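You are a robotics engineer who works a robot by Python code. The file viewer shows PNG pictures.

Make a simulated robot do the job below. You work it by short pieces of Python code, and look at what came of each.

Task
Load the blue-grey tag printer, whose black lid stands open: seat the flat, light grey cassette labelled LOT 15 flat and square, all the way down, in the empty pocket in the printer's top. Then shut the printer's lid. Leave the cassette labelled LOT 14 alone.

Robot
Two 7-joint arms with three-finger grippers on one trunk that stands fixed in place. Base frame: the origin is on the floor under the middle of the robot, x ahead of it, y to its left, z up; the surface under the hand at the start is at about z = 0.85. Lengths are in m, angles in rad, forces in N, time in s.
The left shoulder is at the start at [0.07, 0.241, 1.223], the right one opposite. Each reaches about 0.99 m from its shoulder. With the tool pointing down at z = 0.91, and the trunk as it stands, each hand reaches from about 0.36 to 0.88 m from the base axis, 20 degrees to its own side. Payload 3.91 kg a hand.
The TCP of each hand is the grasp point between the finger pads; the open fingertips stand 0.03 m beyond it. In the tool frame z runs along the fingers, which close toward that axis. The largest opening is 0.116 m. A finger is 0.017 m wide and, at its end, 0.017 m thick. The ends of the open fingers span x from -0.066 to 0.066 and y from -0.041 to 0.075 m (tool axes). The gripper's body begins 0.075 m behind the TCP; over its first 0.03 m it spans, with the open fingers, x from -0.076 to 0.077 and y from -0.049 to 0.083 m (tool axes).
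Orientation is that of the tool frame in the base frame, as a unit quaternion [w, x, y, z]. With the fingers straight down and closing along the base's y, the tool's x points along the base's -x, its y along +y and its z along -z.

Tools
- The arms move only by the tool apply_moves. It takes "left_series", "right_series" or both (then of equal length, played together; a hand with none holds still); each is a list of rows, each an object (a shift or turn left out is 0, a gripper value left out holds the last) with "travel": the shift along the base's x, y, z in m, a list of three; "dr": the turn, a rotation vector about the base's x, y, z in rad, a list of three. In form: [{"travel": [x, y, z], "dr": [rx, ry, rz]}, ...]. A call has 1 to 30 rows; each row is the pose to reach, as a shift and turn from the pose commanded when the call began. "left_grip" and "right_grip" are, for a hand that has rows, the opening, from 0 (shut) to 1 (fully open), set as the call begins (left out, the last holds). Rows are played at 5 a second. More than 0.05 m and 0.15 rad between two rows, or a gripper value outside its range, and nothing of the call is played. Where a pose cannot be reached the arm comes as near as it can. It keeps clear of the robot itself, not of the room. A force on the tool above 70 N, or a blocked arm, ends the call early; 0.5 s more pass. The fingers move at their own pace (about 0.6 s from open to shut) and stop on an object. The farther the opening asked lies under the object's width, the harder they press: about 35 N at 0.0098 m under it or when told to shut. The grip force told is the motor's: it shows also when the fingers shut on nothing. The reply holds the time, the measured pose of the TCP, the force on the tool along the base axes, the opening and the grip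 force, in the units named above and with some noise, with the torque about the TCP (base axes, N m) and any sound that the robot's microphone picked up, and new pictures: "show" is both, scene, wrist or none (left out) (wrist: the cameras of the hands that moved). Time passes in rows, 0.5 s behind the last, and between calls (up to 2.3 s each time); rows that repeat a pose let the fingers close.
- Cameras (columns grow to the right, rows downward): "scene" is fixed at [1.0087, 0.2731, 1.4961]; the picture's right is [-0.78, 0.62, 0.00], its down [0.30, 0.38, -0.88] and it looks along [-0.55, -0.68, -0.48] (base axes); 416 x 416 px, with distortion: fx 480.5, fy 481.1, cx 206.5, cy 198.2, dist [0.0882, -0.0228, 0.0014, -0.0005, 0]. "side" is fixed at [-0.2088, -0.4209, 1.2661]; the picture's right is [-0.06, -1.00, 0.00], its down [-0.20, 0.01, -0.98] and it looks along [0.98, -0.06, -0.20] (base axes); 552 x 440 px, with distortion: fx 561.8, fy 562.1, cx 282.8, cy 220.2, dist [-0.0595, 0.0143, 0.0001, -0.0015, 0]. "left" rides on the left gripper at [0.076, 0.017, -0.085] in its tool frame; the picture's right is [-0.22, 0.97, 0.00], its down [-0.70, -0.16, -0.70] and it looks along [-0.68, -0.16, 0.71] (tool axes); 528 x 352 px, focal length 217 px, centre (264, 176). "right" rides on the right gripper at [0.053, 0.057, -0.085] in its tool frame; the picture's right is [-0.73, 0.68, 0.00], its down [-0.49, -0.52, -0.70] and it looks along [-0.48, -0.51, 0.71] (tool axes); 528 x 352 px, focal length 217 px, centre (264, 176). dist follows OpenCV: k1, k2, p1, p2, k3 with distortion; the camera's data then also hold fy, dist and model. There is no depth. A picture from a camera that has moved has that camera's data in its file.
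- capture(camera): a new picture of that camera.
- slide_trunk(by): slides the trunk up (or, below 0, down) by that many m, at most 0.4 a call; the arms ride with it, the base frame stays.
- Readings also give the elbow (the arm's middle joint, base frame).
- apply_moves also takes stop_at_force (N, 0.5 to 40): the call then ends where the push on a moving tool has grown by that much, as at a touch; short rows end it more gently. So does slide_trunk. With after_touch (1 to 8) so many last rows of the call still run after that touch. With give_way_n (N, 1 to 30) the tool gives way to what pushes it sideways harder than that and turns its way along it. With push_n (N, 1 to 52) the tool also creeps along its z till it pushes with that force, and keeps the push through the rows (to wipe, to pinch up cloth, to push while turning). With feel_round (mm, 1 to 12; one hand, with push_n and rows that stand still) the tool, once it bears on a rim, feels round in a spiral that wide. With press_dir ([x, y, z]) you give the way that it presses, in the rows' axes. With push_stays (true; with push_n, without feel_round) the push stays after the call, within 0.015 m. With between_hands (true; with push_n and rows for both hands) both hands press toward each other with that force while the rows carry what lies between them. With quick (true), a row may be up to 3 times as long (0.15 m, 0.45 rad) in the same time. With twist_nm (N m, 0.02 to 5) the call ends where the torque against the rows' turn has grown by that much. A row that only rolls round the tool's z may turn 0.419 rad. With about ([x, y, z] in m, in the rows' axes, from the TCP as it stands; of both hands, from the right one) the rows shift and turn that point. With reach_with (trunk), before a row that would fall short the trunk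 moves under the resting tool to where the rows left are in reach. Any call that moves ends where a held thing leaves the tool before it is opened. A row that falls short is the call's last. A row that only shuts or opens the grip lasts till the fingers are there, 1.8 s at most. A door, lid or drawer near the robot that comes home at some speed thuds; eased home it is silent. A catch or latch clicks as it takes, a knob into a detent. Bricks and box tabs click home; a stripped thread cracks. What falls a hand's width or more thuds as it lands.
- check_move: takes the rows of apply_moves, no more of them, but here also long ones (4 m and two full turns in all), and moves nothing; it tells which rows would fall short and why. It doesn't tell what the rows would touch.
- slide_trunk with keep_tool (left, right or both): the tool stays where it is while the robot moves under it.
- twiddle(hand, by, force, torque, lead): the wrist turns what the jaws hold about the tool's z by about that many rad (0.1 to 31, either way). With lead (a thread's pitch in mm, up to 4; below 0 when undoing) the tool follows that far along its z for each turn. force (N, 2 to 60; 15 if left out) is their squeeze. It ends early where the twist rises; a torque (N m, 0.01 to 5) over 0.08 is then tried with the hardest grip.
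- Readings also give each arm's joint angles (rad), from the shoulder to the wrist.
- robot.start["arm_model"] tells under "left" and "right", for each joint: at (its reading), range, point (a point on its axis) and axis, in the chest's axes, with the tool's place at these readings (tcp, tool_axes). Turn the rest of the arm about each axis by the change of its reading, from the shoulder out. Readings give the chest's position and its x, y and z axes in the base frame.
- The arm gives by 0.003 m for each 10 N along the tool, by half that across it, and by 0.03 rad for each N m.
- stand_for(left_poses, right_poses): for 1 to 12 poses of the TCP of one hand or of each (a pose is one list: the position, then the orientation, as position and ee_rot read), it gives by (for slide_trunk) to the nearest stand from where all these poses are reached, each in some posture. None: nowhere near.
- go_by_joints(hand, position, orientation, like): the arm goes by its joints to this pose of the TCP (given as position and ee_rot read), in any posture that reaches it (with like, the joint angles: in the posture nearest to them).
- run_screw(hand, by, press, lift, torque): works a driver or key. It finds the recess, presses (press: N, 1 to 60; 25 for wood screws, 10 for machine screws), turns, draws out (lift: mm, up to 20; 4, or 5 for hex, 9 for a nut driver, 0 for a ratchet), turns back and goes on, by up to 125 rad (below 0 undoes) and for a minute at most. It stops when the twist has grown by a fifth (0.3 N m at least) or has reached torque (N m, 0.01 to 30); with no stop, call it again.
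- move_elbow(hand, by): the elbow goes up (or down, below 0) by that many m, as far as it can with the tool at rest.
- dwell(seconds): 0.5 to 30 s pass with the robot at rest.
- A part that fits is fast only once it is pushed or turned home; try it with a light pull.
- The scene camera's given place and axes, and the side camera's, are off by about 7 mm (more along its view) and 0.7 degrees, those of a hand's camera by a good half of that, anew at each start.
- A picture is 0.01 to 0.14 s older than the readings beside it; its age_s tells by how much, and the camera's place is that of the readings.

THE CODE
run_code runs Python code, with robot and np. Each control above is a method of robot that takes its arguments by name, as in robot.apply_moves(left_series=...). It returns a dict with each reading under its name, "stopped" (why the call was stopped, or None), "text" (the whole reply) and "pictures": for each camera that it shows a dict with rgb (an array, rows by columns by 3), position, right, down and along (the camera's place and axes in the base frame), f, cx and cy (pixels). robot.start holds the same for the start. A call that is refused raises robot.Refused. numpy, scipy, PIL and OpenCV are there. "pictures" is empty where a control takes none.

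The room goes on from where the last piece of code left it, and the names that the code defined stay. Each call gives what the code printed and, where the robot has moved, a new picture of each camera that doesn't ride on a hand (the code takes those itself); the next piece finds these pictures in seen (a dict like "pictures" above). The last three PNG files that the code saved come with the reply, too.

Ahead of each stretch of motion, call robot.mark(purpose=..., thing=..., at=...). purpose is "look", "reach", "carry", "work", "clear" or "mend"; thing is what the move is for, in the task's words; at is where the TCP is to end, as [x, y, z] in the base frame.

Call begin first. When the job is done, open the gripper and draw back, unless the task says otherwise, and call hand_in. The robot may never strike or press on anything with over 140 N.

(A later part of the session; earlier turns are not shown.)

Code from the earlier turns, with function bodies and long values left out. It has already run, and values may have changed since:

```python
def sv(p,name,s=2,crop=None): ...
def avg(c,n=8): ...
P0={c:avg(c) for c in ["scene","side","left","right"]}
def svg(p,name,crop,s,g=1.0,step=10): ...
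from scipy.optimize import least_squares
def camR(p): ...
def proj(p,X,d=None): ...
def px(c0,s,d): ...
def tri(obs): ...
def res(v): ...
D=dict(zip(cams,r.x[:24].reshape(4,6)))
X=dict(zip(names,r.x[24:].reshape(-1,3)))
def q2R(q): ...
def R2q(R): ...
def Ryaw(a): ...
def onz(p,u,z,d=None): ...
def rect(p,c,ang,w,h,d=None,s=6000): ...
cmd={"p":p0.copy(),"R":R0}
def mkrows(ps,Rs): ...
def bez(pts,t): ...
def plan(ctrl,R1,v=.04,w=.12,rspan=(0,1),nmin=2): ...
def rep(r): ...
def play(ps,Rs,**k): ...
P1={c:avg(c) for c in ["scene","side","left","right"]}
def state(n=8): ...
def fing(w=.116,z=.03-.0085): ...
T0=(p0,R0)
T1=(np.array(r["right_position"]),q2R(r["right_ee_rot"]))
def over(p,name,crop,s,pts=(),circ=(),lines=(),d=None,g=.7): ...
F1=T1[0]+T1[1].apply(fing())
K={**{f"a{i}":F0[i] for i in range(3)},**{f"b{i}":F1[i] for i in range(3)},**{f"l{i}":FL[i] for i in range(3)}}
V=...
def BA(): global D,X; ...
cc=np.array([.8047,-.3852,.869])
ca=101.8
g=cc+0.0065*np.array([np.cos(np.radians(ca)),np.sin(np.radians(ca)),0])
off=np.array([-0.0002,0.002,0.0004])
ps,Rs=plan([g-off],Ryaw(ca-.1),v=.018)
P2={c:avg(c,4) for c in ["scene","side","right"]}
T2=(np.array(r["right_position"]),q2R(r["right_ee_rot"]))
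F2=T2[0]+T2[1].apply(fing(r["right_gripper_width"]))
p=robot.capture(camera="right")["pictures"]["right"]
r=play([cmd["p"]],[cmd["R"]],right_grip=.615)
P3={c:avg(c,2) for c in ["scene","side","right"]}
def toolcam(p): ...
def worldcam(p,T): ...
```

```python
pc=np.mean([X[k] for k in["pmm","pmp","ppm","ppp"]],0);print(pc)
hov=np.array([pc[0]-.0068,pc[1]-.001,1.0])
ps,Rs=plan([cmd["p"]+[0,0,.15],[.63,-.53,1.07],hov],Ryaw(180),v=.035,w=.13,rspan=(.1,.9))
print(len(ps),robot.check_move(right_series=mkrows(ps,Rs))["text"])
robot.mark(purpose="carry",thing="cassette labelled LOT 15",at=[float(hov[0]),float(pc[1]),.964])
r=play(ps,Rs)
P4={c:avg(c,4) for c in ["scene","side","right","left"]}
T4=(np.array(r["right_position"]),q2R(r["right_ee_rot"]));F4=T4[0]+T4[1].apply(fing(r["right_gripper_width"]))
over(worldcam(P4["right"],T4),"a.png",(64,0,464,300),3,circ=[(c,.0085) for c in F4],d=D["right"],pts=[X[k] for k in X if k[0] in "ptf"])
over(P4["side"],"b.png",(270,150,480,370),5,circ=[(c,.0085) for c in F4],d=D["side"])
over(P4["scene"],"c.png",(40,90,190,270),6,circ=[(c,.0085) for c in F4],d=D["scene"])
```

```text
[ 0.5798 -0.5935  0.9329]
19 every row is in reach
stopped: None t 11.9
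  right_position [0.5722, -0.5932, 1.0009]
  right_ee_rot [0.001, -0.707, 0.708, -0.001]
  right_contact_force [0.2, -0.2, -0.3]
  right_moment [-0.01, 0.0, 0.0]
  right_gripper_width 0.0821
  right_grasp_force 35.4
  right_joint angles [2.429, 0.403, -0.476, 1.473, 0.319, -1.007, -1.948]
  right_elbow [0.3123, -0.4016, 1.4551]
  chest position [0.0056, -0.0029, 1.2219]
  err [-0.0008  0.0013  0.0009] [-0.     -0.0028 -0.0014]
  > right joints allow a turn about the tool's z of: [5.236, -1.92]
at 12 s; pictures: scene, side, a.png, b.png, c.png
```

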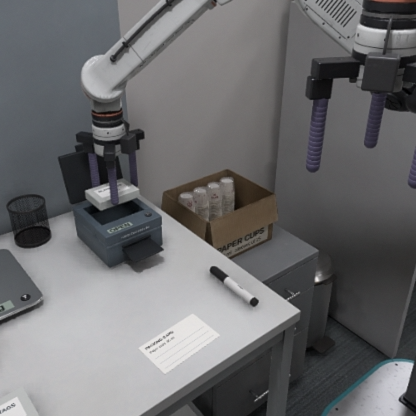

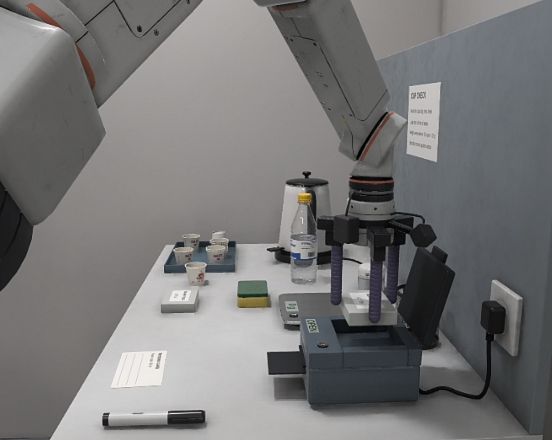

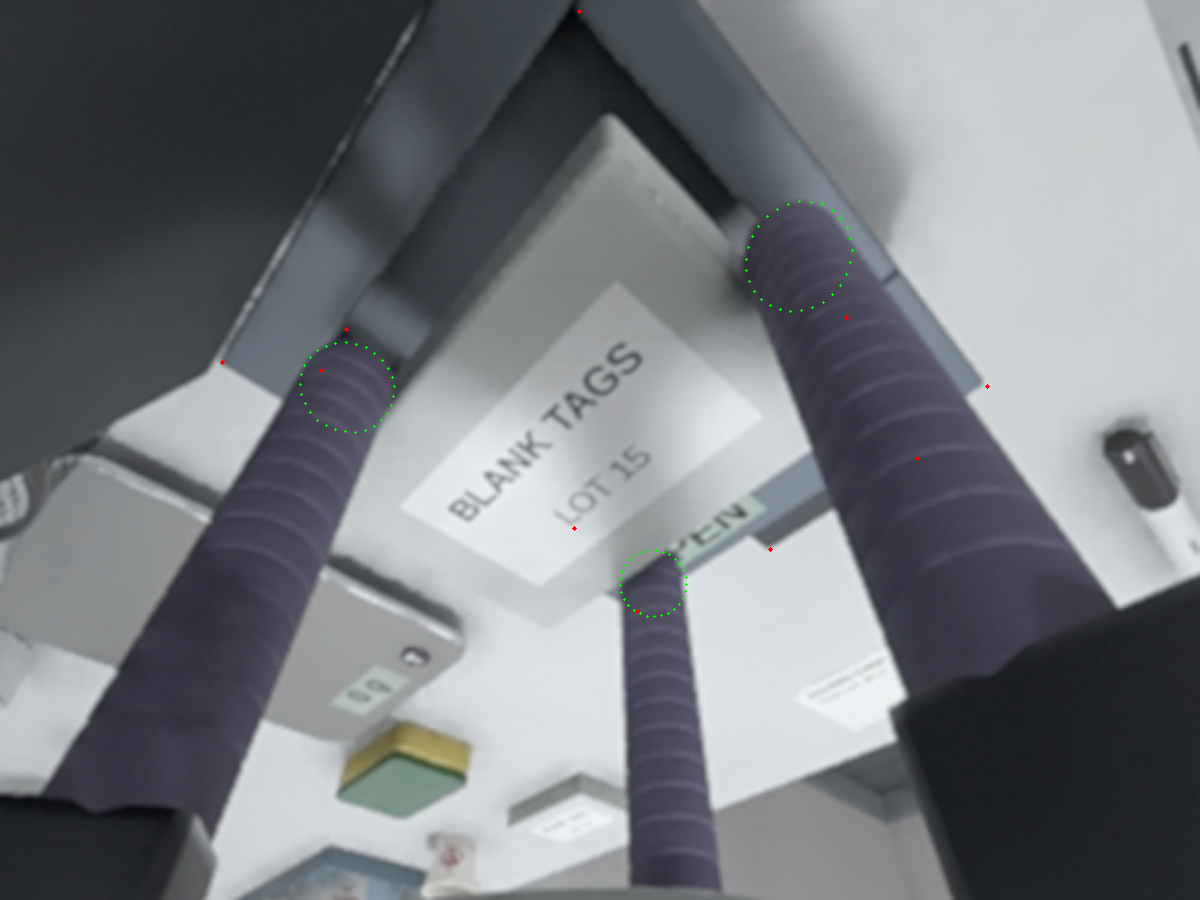

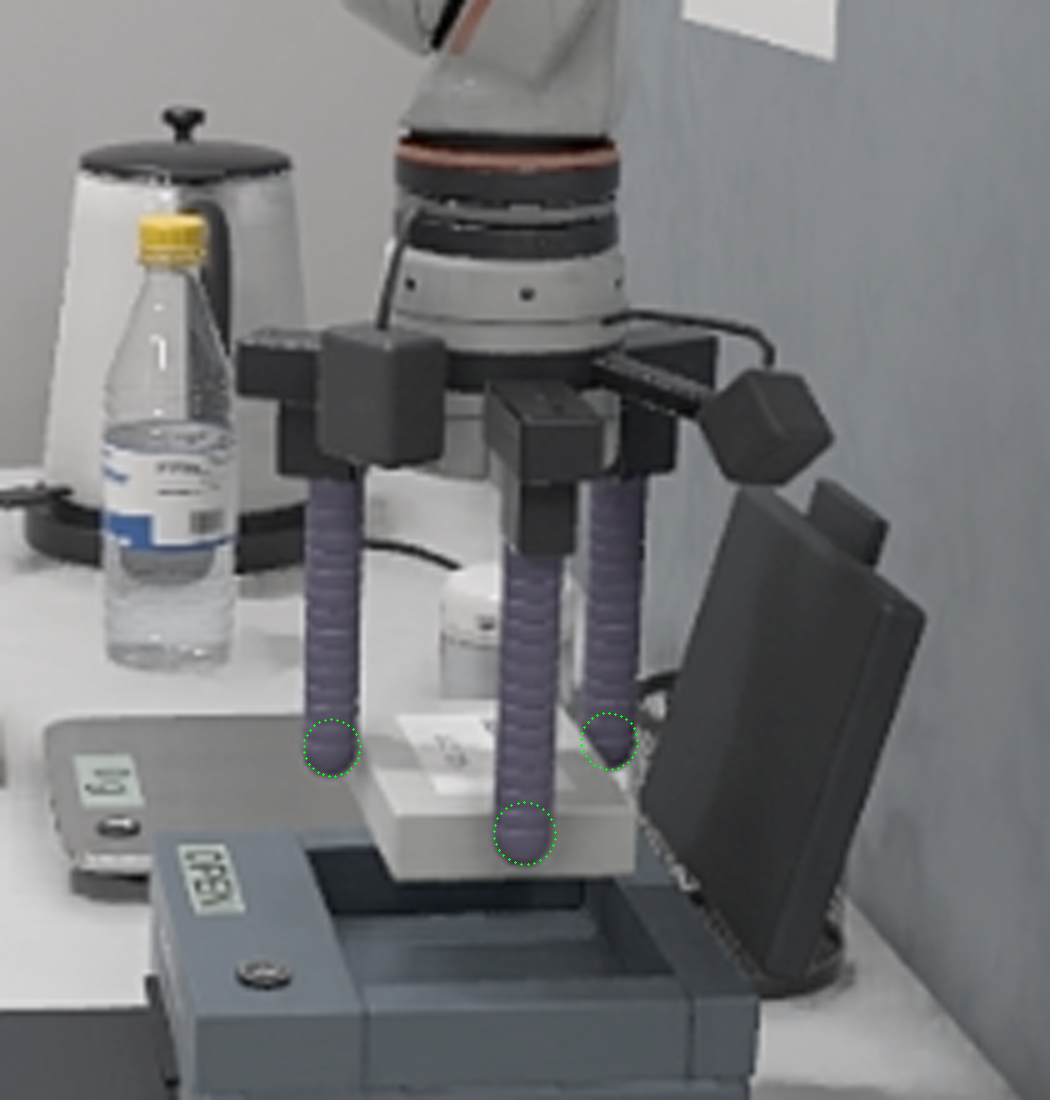

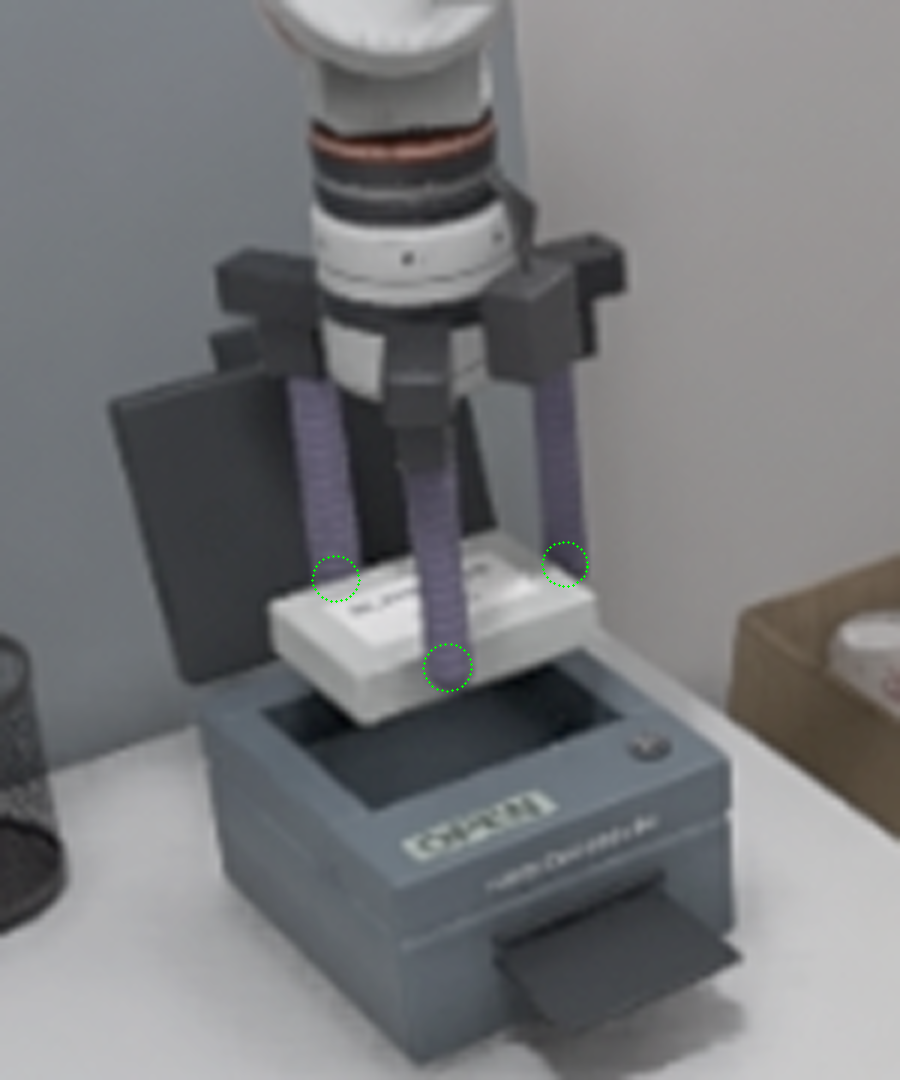

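```python
K.update({f"d{i}":F4[i] for i in range(3)})
V+=[("right",worldcam(P4["right"],T4),px((64,0),3,dict(hLmm=(618,282),hLmp=(764,415),hLpp=(540,586),hLpm=(399,509),hcpp=(551,628),hbmm=(609,111),pmm=(578,8),ppm=(343,324),tpm=(222,361),tmp=(984,383),trp=(768,548),sb=(414,656)))),
("side",P0["side"],px((270,150),5,dict(hcmp=(397,815),hcmm=(633,806),hbmp=(397,881),hbmm=(633,873),hLpp=(396,716),hLmp=(437,794),d0=(525,833),d2=(331,747)))),
("scene",P0["scene"],px((40,90),6,dict(hcpm=(268,605),hcpp=(363,677),hcmp=(597,594),hcmm=(497,531),hbpp=(366,727),hLpp=(365,651),hLpm=(311,608),hLmp=(534,591),hLmm=(477,551),ppp=(377,809),d2=(447,666))))]
BA()
def onx(p,u,x,d=None):
    r=least_squares(lambda v:proj(p,[x,v[0],v[1]],d)[0]-u,[-.6,1.]); return np.r_[x,r.x]
for u in [(833,435),(775,487),(805,375)]: print(onx(P0["side"],np.array([270,150])+np.array(u)/5,.512,D["side"]))
hc=np.mean([X[k] for k in["hLmm","hLmp","hLpm","hLpp"]],0);d=X["hLpm"]-X["hLmm"]+X["hLpp"]-X["hLmp"];print("cass",hc,np.degrees(np.arctan2(d[1],d[0])))
pc=np.mean([X[k] for k in["pmm","pmp","ppm","ppp"]],0);d=X["ppm"]-X["pmm"]+X["ppp"]-X["pmp"]+X["tpp"]-X["tmp"]+X["tpm"]-X["tmm"];print("pocket",pc,np.degrees(np.arctan2(d[1],d[0])))
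d=X["ppp"]-X["ppm"]+X["pmp"]-X["pmm"]+X["tpp"]-X["tpm"]+X["tmp"]-X["tmm"];print(np.degrees(np.arctan2(d[1],d[0])))
```

```text
{'scene': array([ 0.0066, -0.004 , -0.0041,  0.0145, -0.0004,  0.0014]), 'side': array([-0.0028,  0.0026, -0.0008, -0.0029, -0.0046, -0.0016]), 'right': array([-0.0007, -0.0001, -0.0027,  0.0033, -0.0087,  0.0005]), 'left': array([-0.0016, -0.0002, -0.0015,  0.0006,  0.0088, -0.0035])} 1.2995179422053988
Lmm [ 0.7924 -0.4237  0.8704]
Lmp [ 0.7781 -0.3554  0.8699]
Lpm [ 0.8317 -0.4161  0.8696]
Lpp [ 0.8174 -0.3471  0.8702]
Mmm [ 0.9159 -0.2909  0.8702]
Mmp [ 0.9172 -0.2502  0.87  ]
Mpm [ 0.9902 -0.2905  0.8695]
Mpp [ 0.9913 -0.2496  0.8688]
bmp [ 0.761  -0.3453  0.8499]
bpp [ 0.8281 -0.3311  0.8495]
btn [ 0.5319 -0.5222  0.9355]
cmm [ 0.7813 -0.4399  0.869 ]
cmp [ 0.761  -0.3452  0.8684]
cpm [ 0.8485 -0.4256  0.8685]
cpp [ 0.8281 -0.3315  0.868 ]
fpm [ 0.632  -0.6391  0.9098]
hLmm [ 0.5453 -0.6136  0.9833]
hLmp [ 0.5452 -0.5735  0.9825]
hLpm [ 0.6163 -0.613   0.9824]
hLpp [ 0.6155 -0.5732  0.9825]
hbmm [ 0.5316 -0.6282  0.9621]
hbmp [ 0.6354 -0.5792  0.9197]
hbpp [ 0.6345 -0.5416  0.9723]
hcmm [ 0.532  -0.6268  0.9823]
hcmp [ 0.529  -0.5584  0.9827]
hcpm [ 0.6582 -0.5551  1.0236]
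hcpp [ 0.6271 -0.5594  0.9822]
lm [ 0.5105 -0.6901  1.0462]
lp [ 0.6485 -0.69    1.0454]
pmm [ 0.5277 -0.6394  0.9324]
pmp [ 0.527  -0.5479  0.9321]
ppm [ 0.6248 -0.6382  0.9304]
ppp [ 0.6311 -0.5487  0.9325]
sb [ 0.8263 -0.5053  0.8672]
tabm [ 0.5556 -0.7026  1.0571]
tabp [ 0.6046 -0.7009  1.0584]
tmm [ 0.5112 -0.6593  0.932 ]
tmp [ 0.5118 -0.5006  0.9309]
tpm [ 0.6495 -0.66    0.9316]
tpp [ 0.6484 -0.5014  0.9325]
trm [ 0.5447 -0.4458  0.8865]
trp [ 0.6167 -0.4456  0.8861]
res scene ppm [ 3.1629 -0.0058]
res scene lm [-0.0453 -1.2295]
res side ppm [0.1371 3.1991]
res right ppm [-2.2065 -2.8797]
res right tpm [-1.0733  0.3396]
res right lp [0.218  1.4792]
res right b1 [1.7079 0.3902]
res right ppm [-0.4784  7.8253]
res scene hLmm [1.1591 0.0062]
[ 0.512  -0.672   1.0942]
[ 0.512  -0.6567  1.08  ]
[ 0.512  -0.6634  1.1109]
cass [ 0.5806 -0.5933  0.9827] 0.38716785310944474
pocket [ 0.5776 -0.5936  0.9318] -0.12120127776976634
89.41518691406004
at 12 s; pictures: none, as the robot has not moved
```

```python
V[-3][2].pop("ppm")
tg=cmd["p"]+[-.0006,-.0003,-.0378]
ps,Rs=plan([tg],cmd["R"],v=.011)
robot.mark(purpose="carry",thing="cassette labelled LOT 15",at=tg.tolist())
r=play(ps,Rs,stop_at_force=4)
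P5={c:avg(c,2) for c in ["scene","side","right"]}
T5=(np.array(r["right_position"]),q2R(r["right_ee_rot"]));F5=T5[0]+T5[1].apply(fing(r["right_gripper_width"]))
over(worldcam(P5["right"],T5),"a.png",(64,0,464,300),3)
over(P5["side"],"b.png",(280,220,470,380),6)
over(P5["scene"],"c.png",(50,150,180,270),8)
```

```text
stopped: None t 13.8
  right_position [0.5704, -0.5936, 0.9654]
  right_ee_rot [0.0, -0.707, 0.708, 0.0]
  right_contact_force [-0.3, -0.7, 1.3]
  right_moment [0.03, 0.06, -0.01]
  right_gripper_width 0.0821
  right_grasp_force 35.2
  right_joint angles [2.37, 0.431, -0.45, 1.471, 0.298, -0.937, -1.97]
  right_elbow [0.3208, -0.4089, 1.4403]
  chest position [0.0056, -0.0028, 1.222]
  err [-0.002   0.0012  0.0032] [-0.      0.     -0.0014]
  > right joints allow a turn about the tool's z of: [5.411, -1.92]
at 14 s; pictures: scene, side, a.png, b.png, c.png
```

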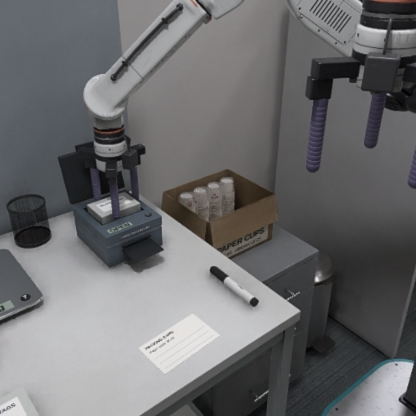

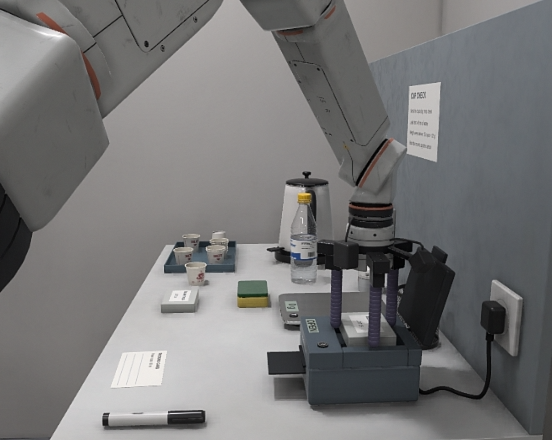

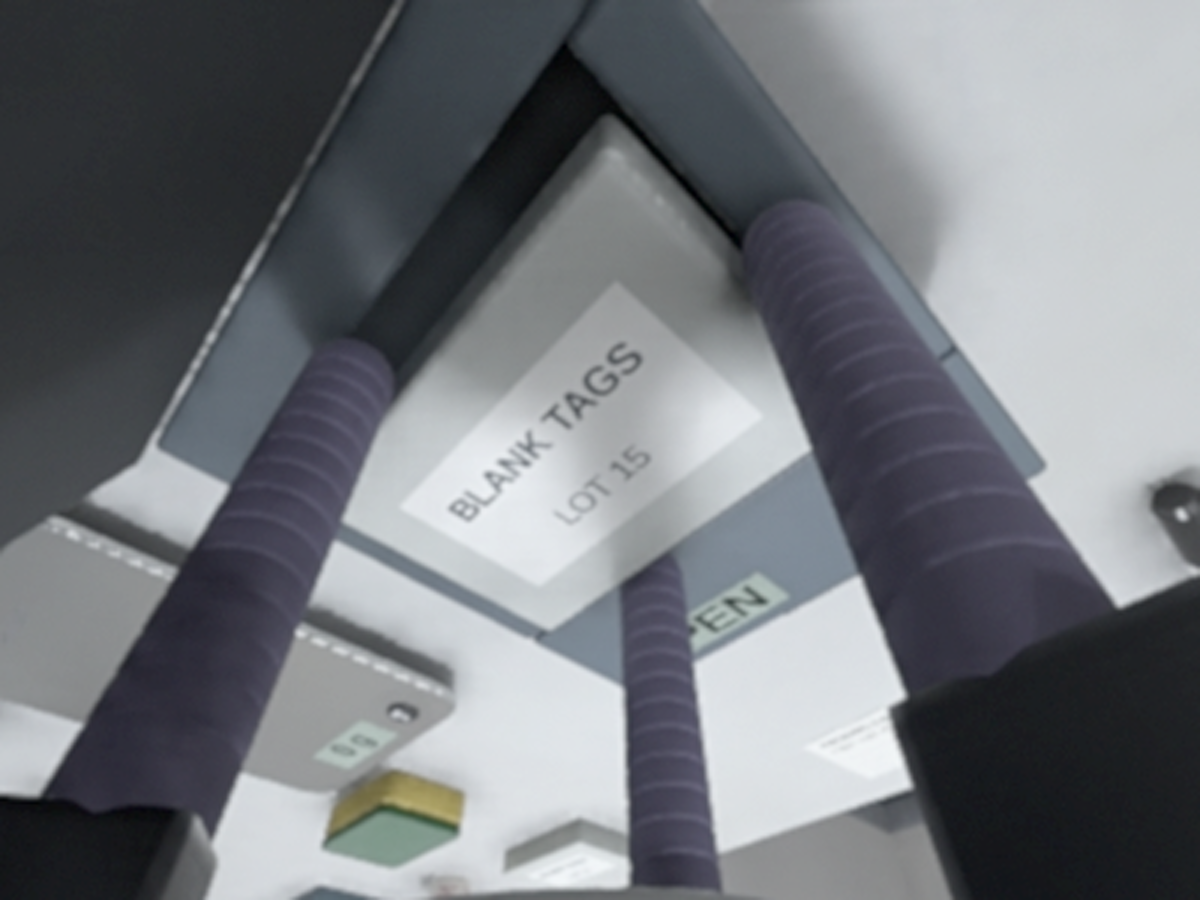

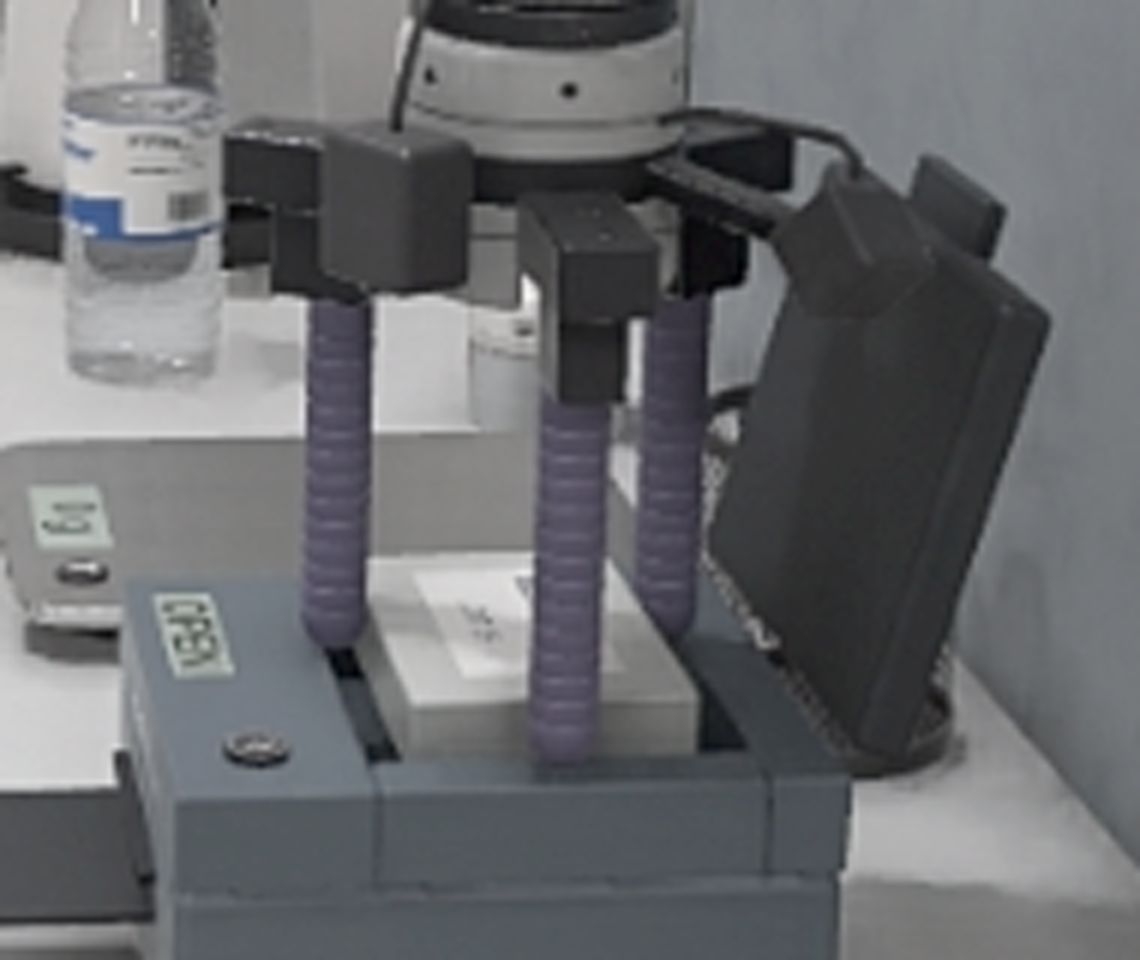

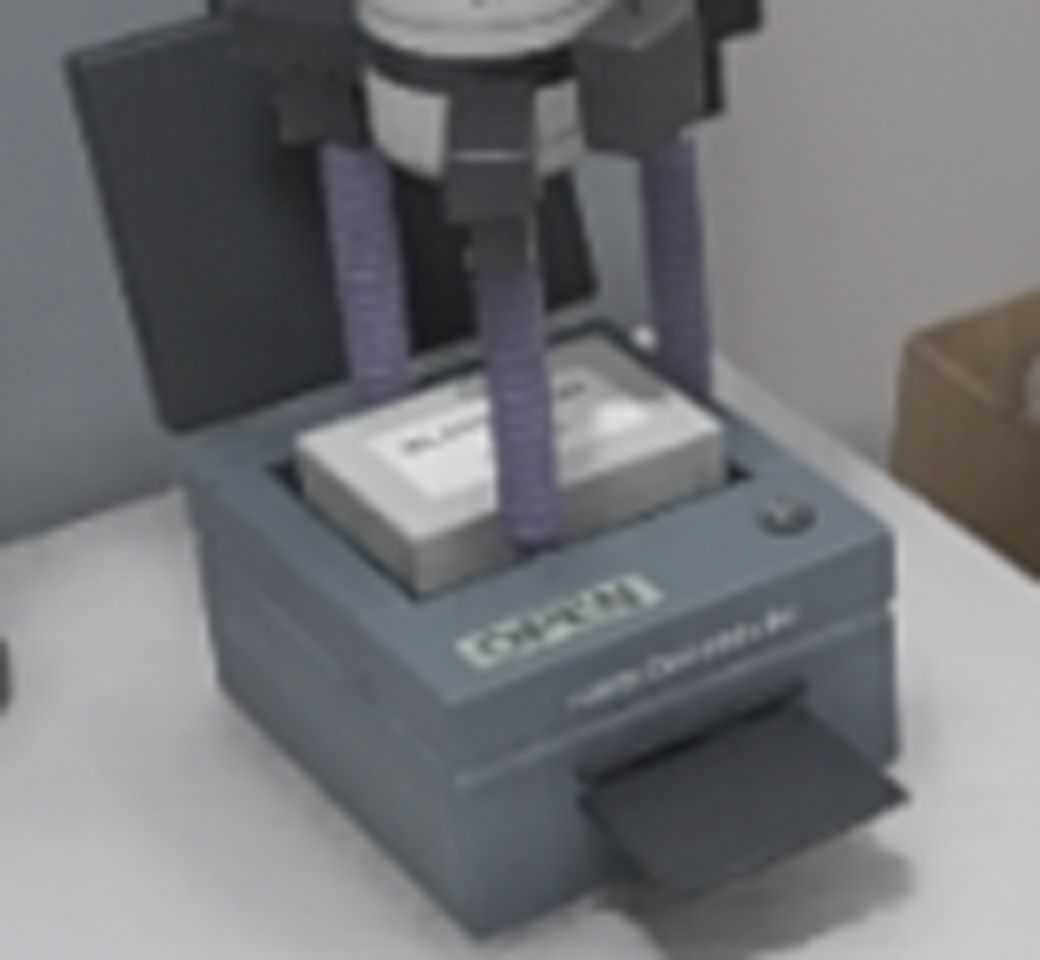

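```python
robot.mark(purpose="clear",thing="cassette labelled LOT 15",at=cmd["p"].tolist())
r=play([cmd["p"]],[cmd["R"]],right_grip=.80)
P6={c:avg(c,2) for c in ["scene","side","right"]}
T6=(np.array(r["right_position"]),q2R(r["right_ee_rot"]))
over(worldcam(P6["right"],T6),"a.png",(64,0,464,300),3)
over(P6["side"],"b.png",(280,220,470,380),6)
over(P6["scene"],"c.png",(50,150,180,270),8)
```

```text
stopped: None t 14.3
  right_position [0.5708, -0.5935, 0.9653]
  right_ee_rot [-0.001, -0.707, 0.708, 0.0]
  right_contact_force [0.3, 0.0, 1.3]
  right_moment [0.02, 0.04, -0.02]
  right_gripper_width 0.0926
  right_grasp_force 0.0
  right_joint angles [2.367, 0.431, -0.45, 1.468, 0.3, -0.941, -1.969]
  right_elbow [0.3207, -0.4088, 1.4374]
  chest position [0.0055, -0.0025, 1.2219]
  err [-0.0016  0.0013  0.0031] [-0.0014  0.0014 -0.0014]
  > right joints allow a turn about the tool's z of: [5.411, -1.92]
at 14 s; pictures: scene, side, a.png, b.png, c.png
```

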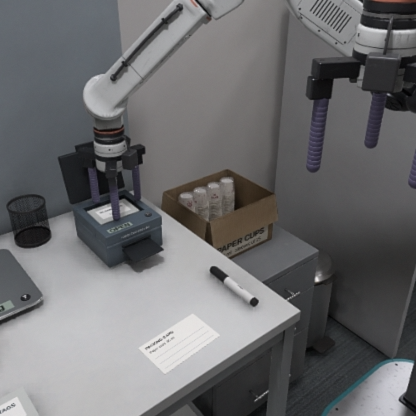

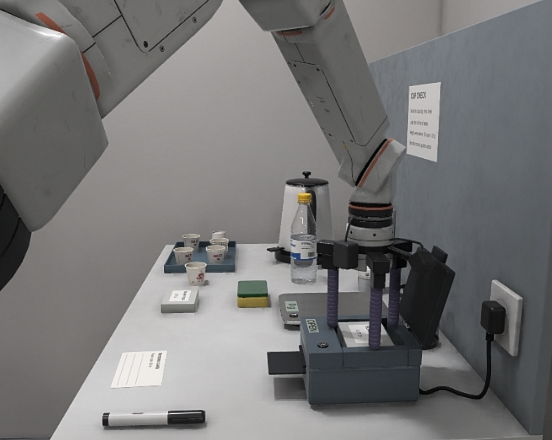

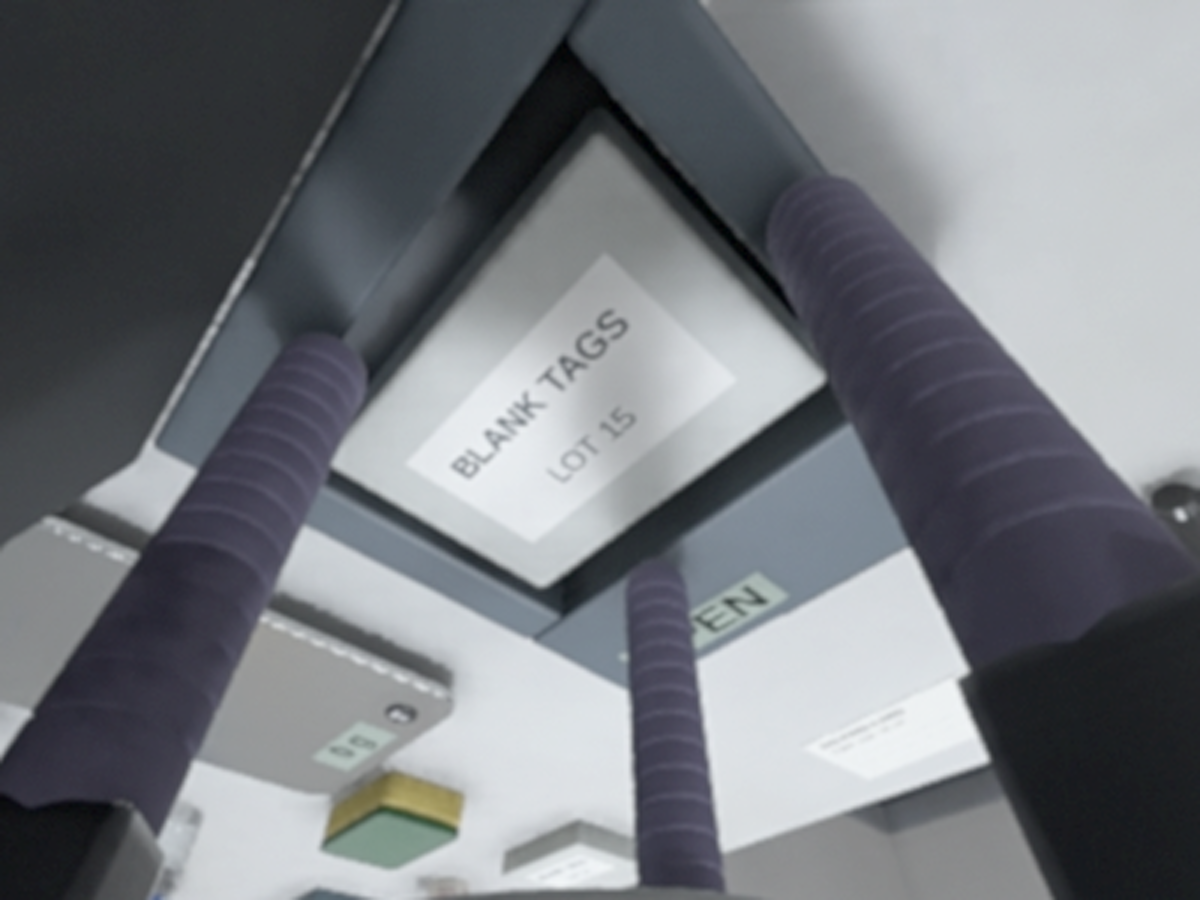

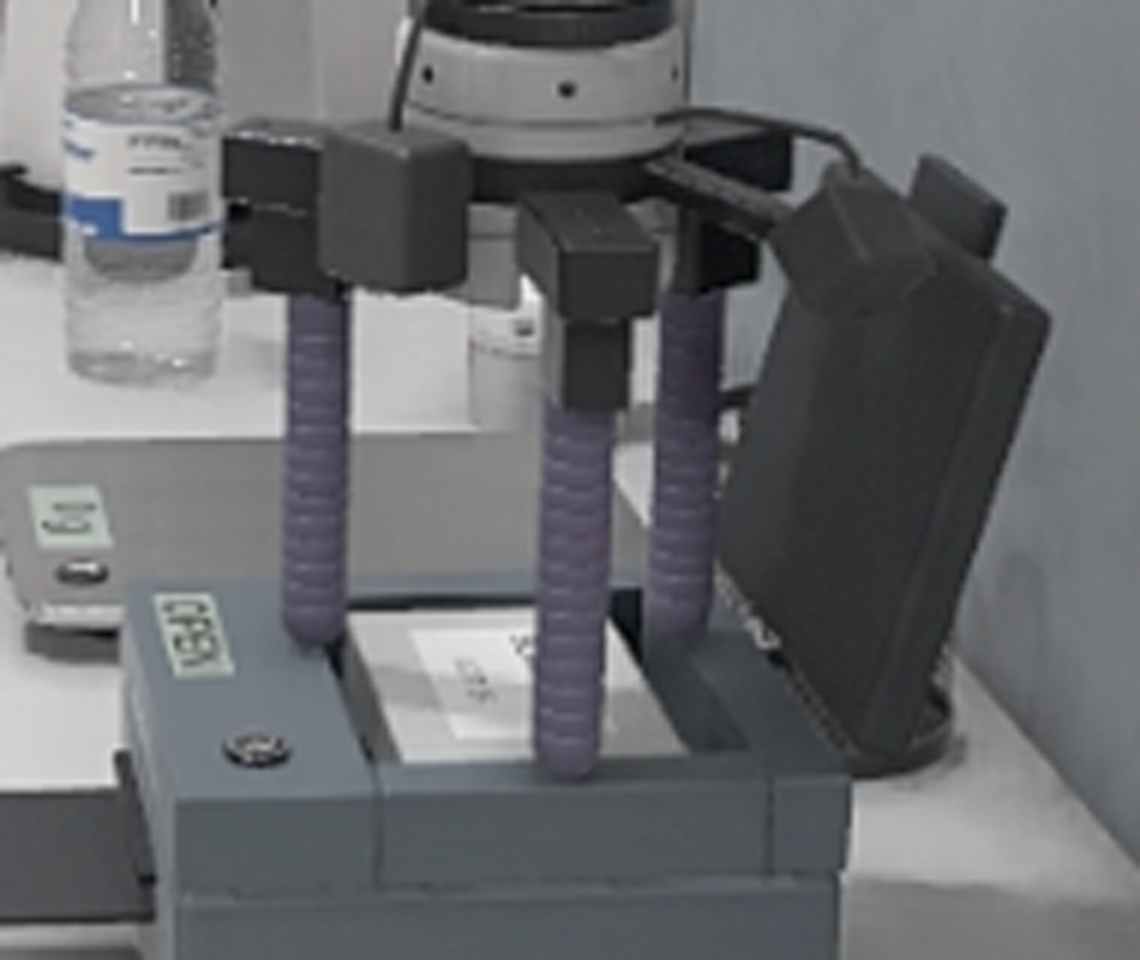

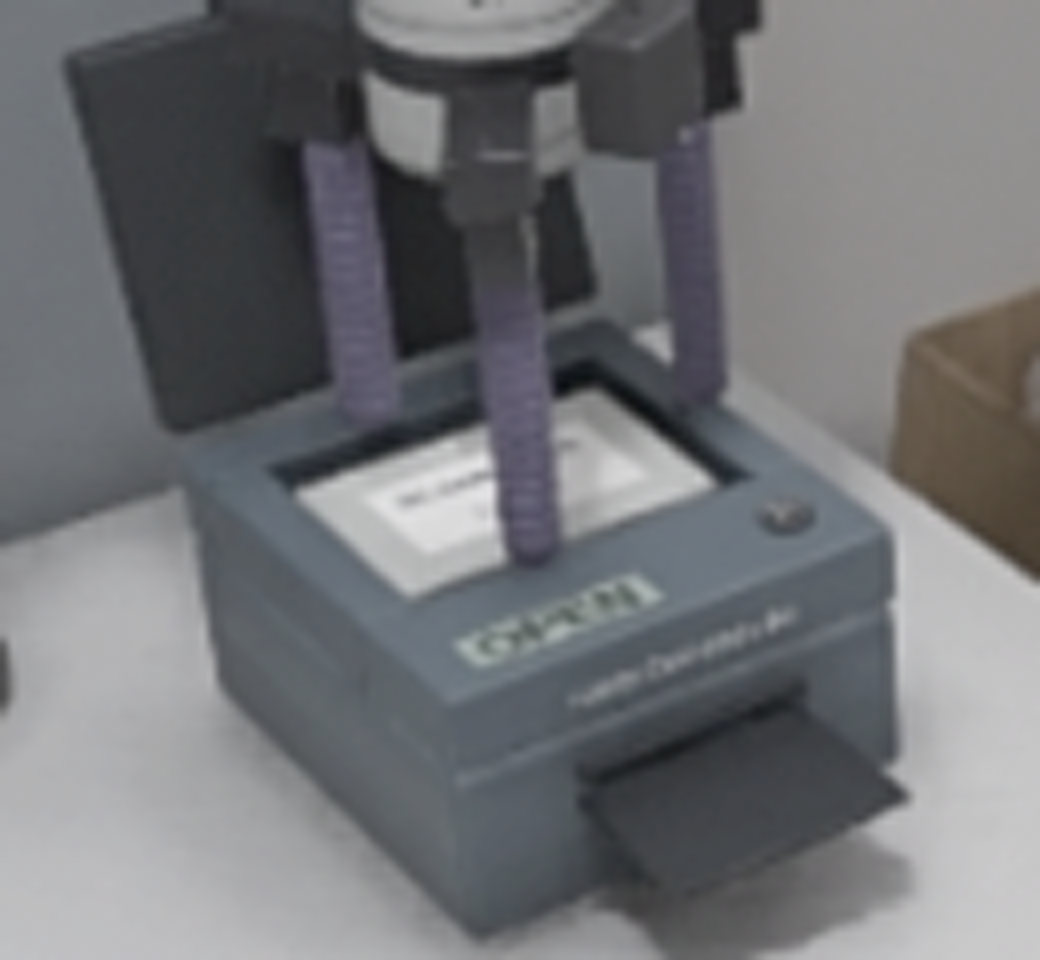

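```python
a=px((64,0),3,dict(mm=(605,252),mp=(737,380),pp=(532,544),pm=(406,464)))
b=px((280,220),6,dict(pp=(408,629),mp=(457,740),mm=(620,733)))
c_=px((50,150),8,dict(pm=(350,497),pp=(420,556),mp=(647,470),mm=(570,420)))
S={}
for k in a:
    obs=[(worldcam(P6["right"],T6),a[k],D["right"]),(P6["scene"],c_[k],D["scene"])]+([(P6["side"],b[k],D["side"])] if k in b else [])
    S[k],e=tri(obs);print(k,S[k],np.abs(e).max())
d=S["pm"]-S["mm"]+S["pp"]-S["mp"];print(np.mean(list(S.values()),0),np.degrees(np.arctan2(d[1],d[0])))
def enh(p,lo,hi):
    q=dict(p);q["rgb"]=(np.clip((p["rgb"].astype(float)-lo)/(hi-lo),0,1)*255).astype(np.uint8);return q
svg(enh(P0["side"],5,75),"a.png",(385,238,465,368),10,1)
svg(enh(P0["right"],10,100),"b.png",(200,85,290,185),12,1)
svg(enh(P0["scene"],10,100),"c.png",(50,130,135,215),12,1)
```

```text
mm [ 0.547  -0.6137  0.929 ] 0.7645048668085224
mp [ 0.5473 -0.5733  0.9292] 0.5736504773023512
pp [ 0.6185 -0.5738  0.929 ] 0.19389528981248816
pm [ 0.618  -0.6141  0.9284] 0.6591909785135073
[ 0.5827 -0.5937  0.9289] -0.34564849633049843
at 14 s; pictures: a.png, b.png, c.png
```

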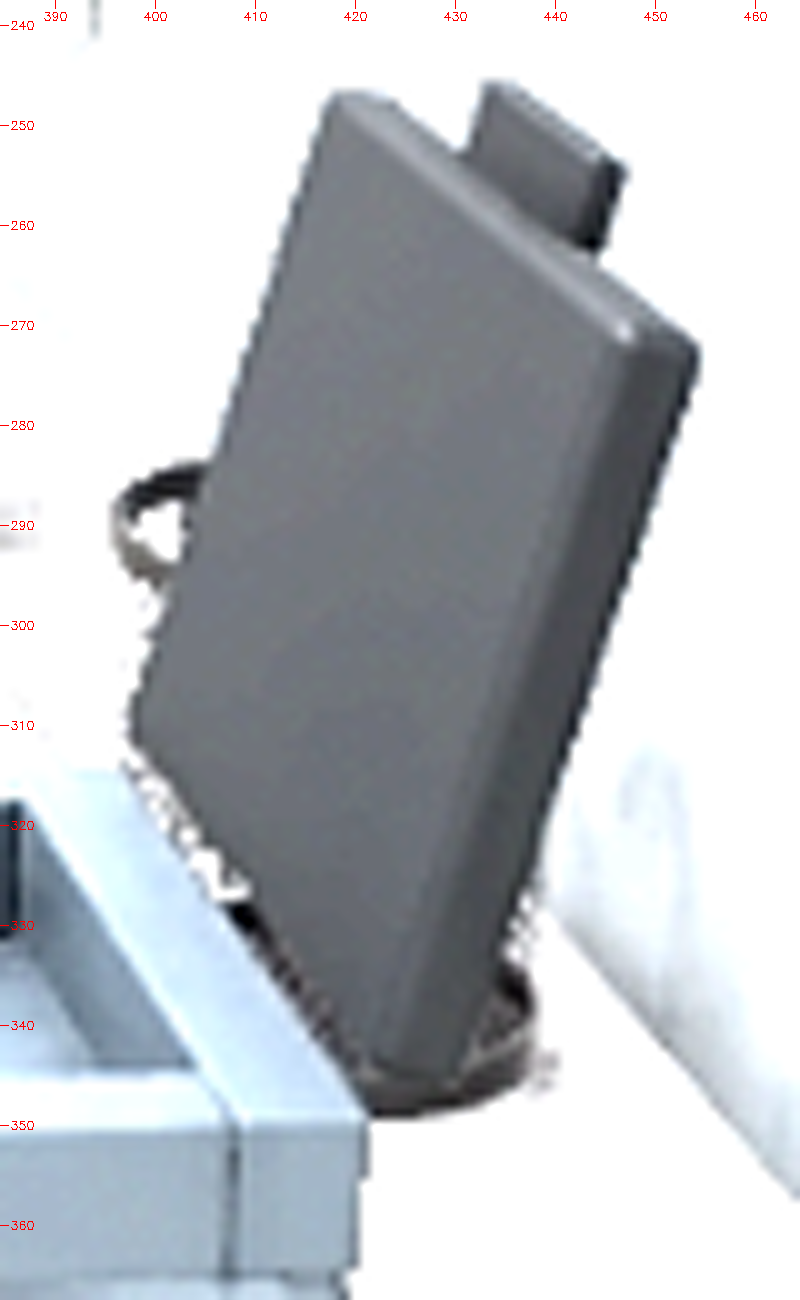

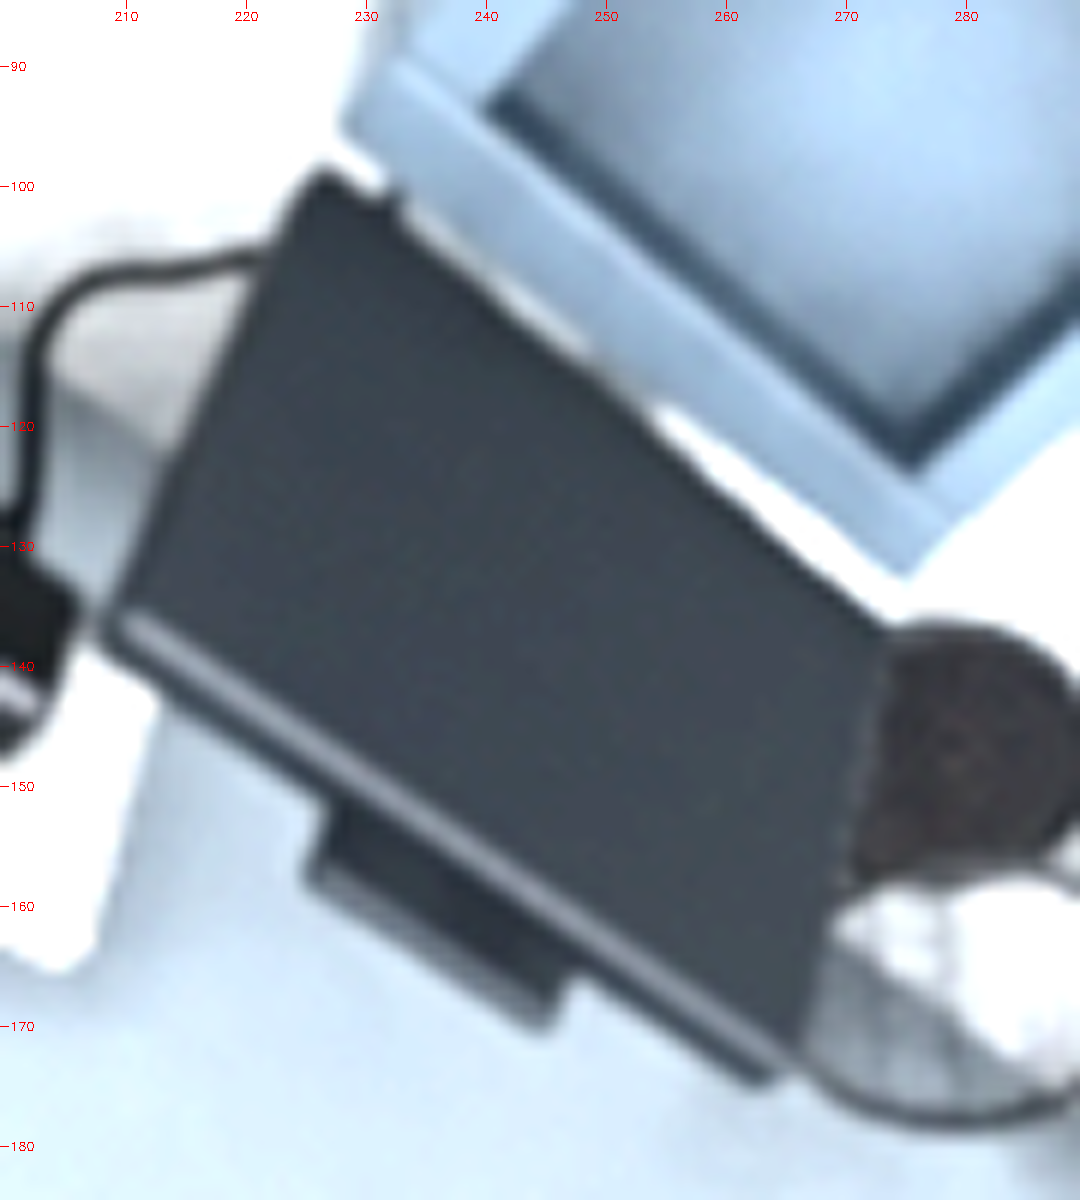

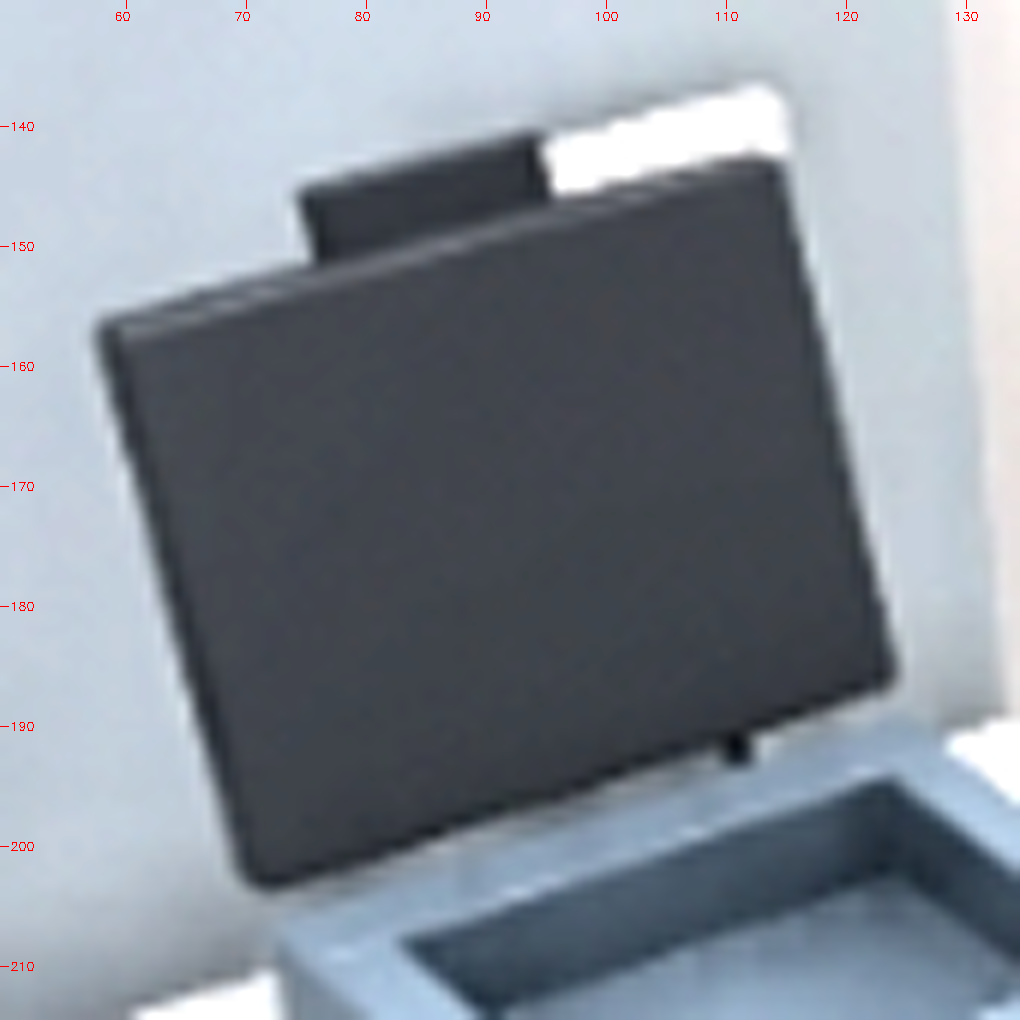

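```python
for n,(u,x) in dict(it=((625,325),.511),ot=((703,345),.511),ib=((378,1062),.511),ob=((455,1085),.511),it2=((331,90),.649),ib2=((122,738),.649),tab_it=((605,158),.555),tab_ot=((629,165),.555),tab_ib=((578,245),.555),tab_ob=((600,255),.555),tab_it2=((486,80),.605),corner=((368,1110),.511)).items():
    print(n,onx(P0["side"],np.array([385,238])+np.array(u)/10,x,D["side"]))
svg(P0["side"],"a.png",(440,260,552,400),7,.7)
for n,(a_,b_) in dict(sock=((492,281),(206.5,165)),plug=((483,302),(199,148))).items():
    print(n,tri([(P0["side"],np.array(a_),D["side"]),(P0["right"],np.array(b_),D["right"])]))
```

```text
it [ 0.511  -0.6897  1.0471]
ot [ 0.511 -0.701  1.044]
ib [ 0.511  -0.6607  0.9401]
ob [ 0.511  -0.6721  0.9363]
it2 [ 0.649  -0.6905  1.046 ]
ib2 [ 0.649  -0.6608  0.9369]
tab_it [ 0.555  -0.7018  1.059 ]
tab_ot [ 0.555  -0.7055  1.0579]
tab_ib [ 0.555  -0.6985  1.0461]
tab_ob [ 0.555  -0.7019  1.0445]
tab_it2 [ 0.605  -0.7008  1.0583]
corner [ 0.511  -0.6597  0.9329]
sock (array([ 0.5543, -0.7756,  1.0171]), array([ 0.5445, -0.4005,  0.65  , -0.7654]))
plug (array([ 0.5228, -0.7528,  0.9982]), array([ 2.5067, -1.6578,  2.986 , -3.3741]))
at 14 s; pictures: a.png
```

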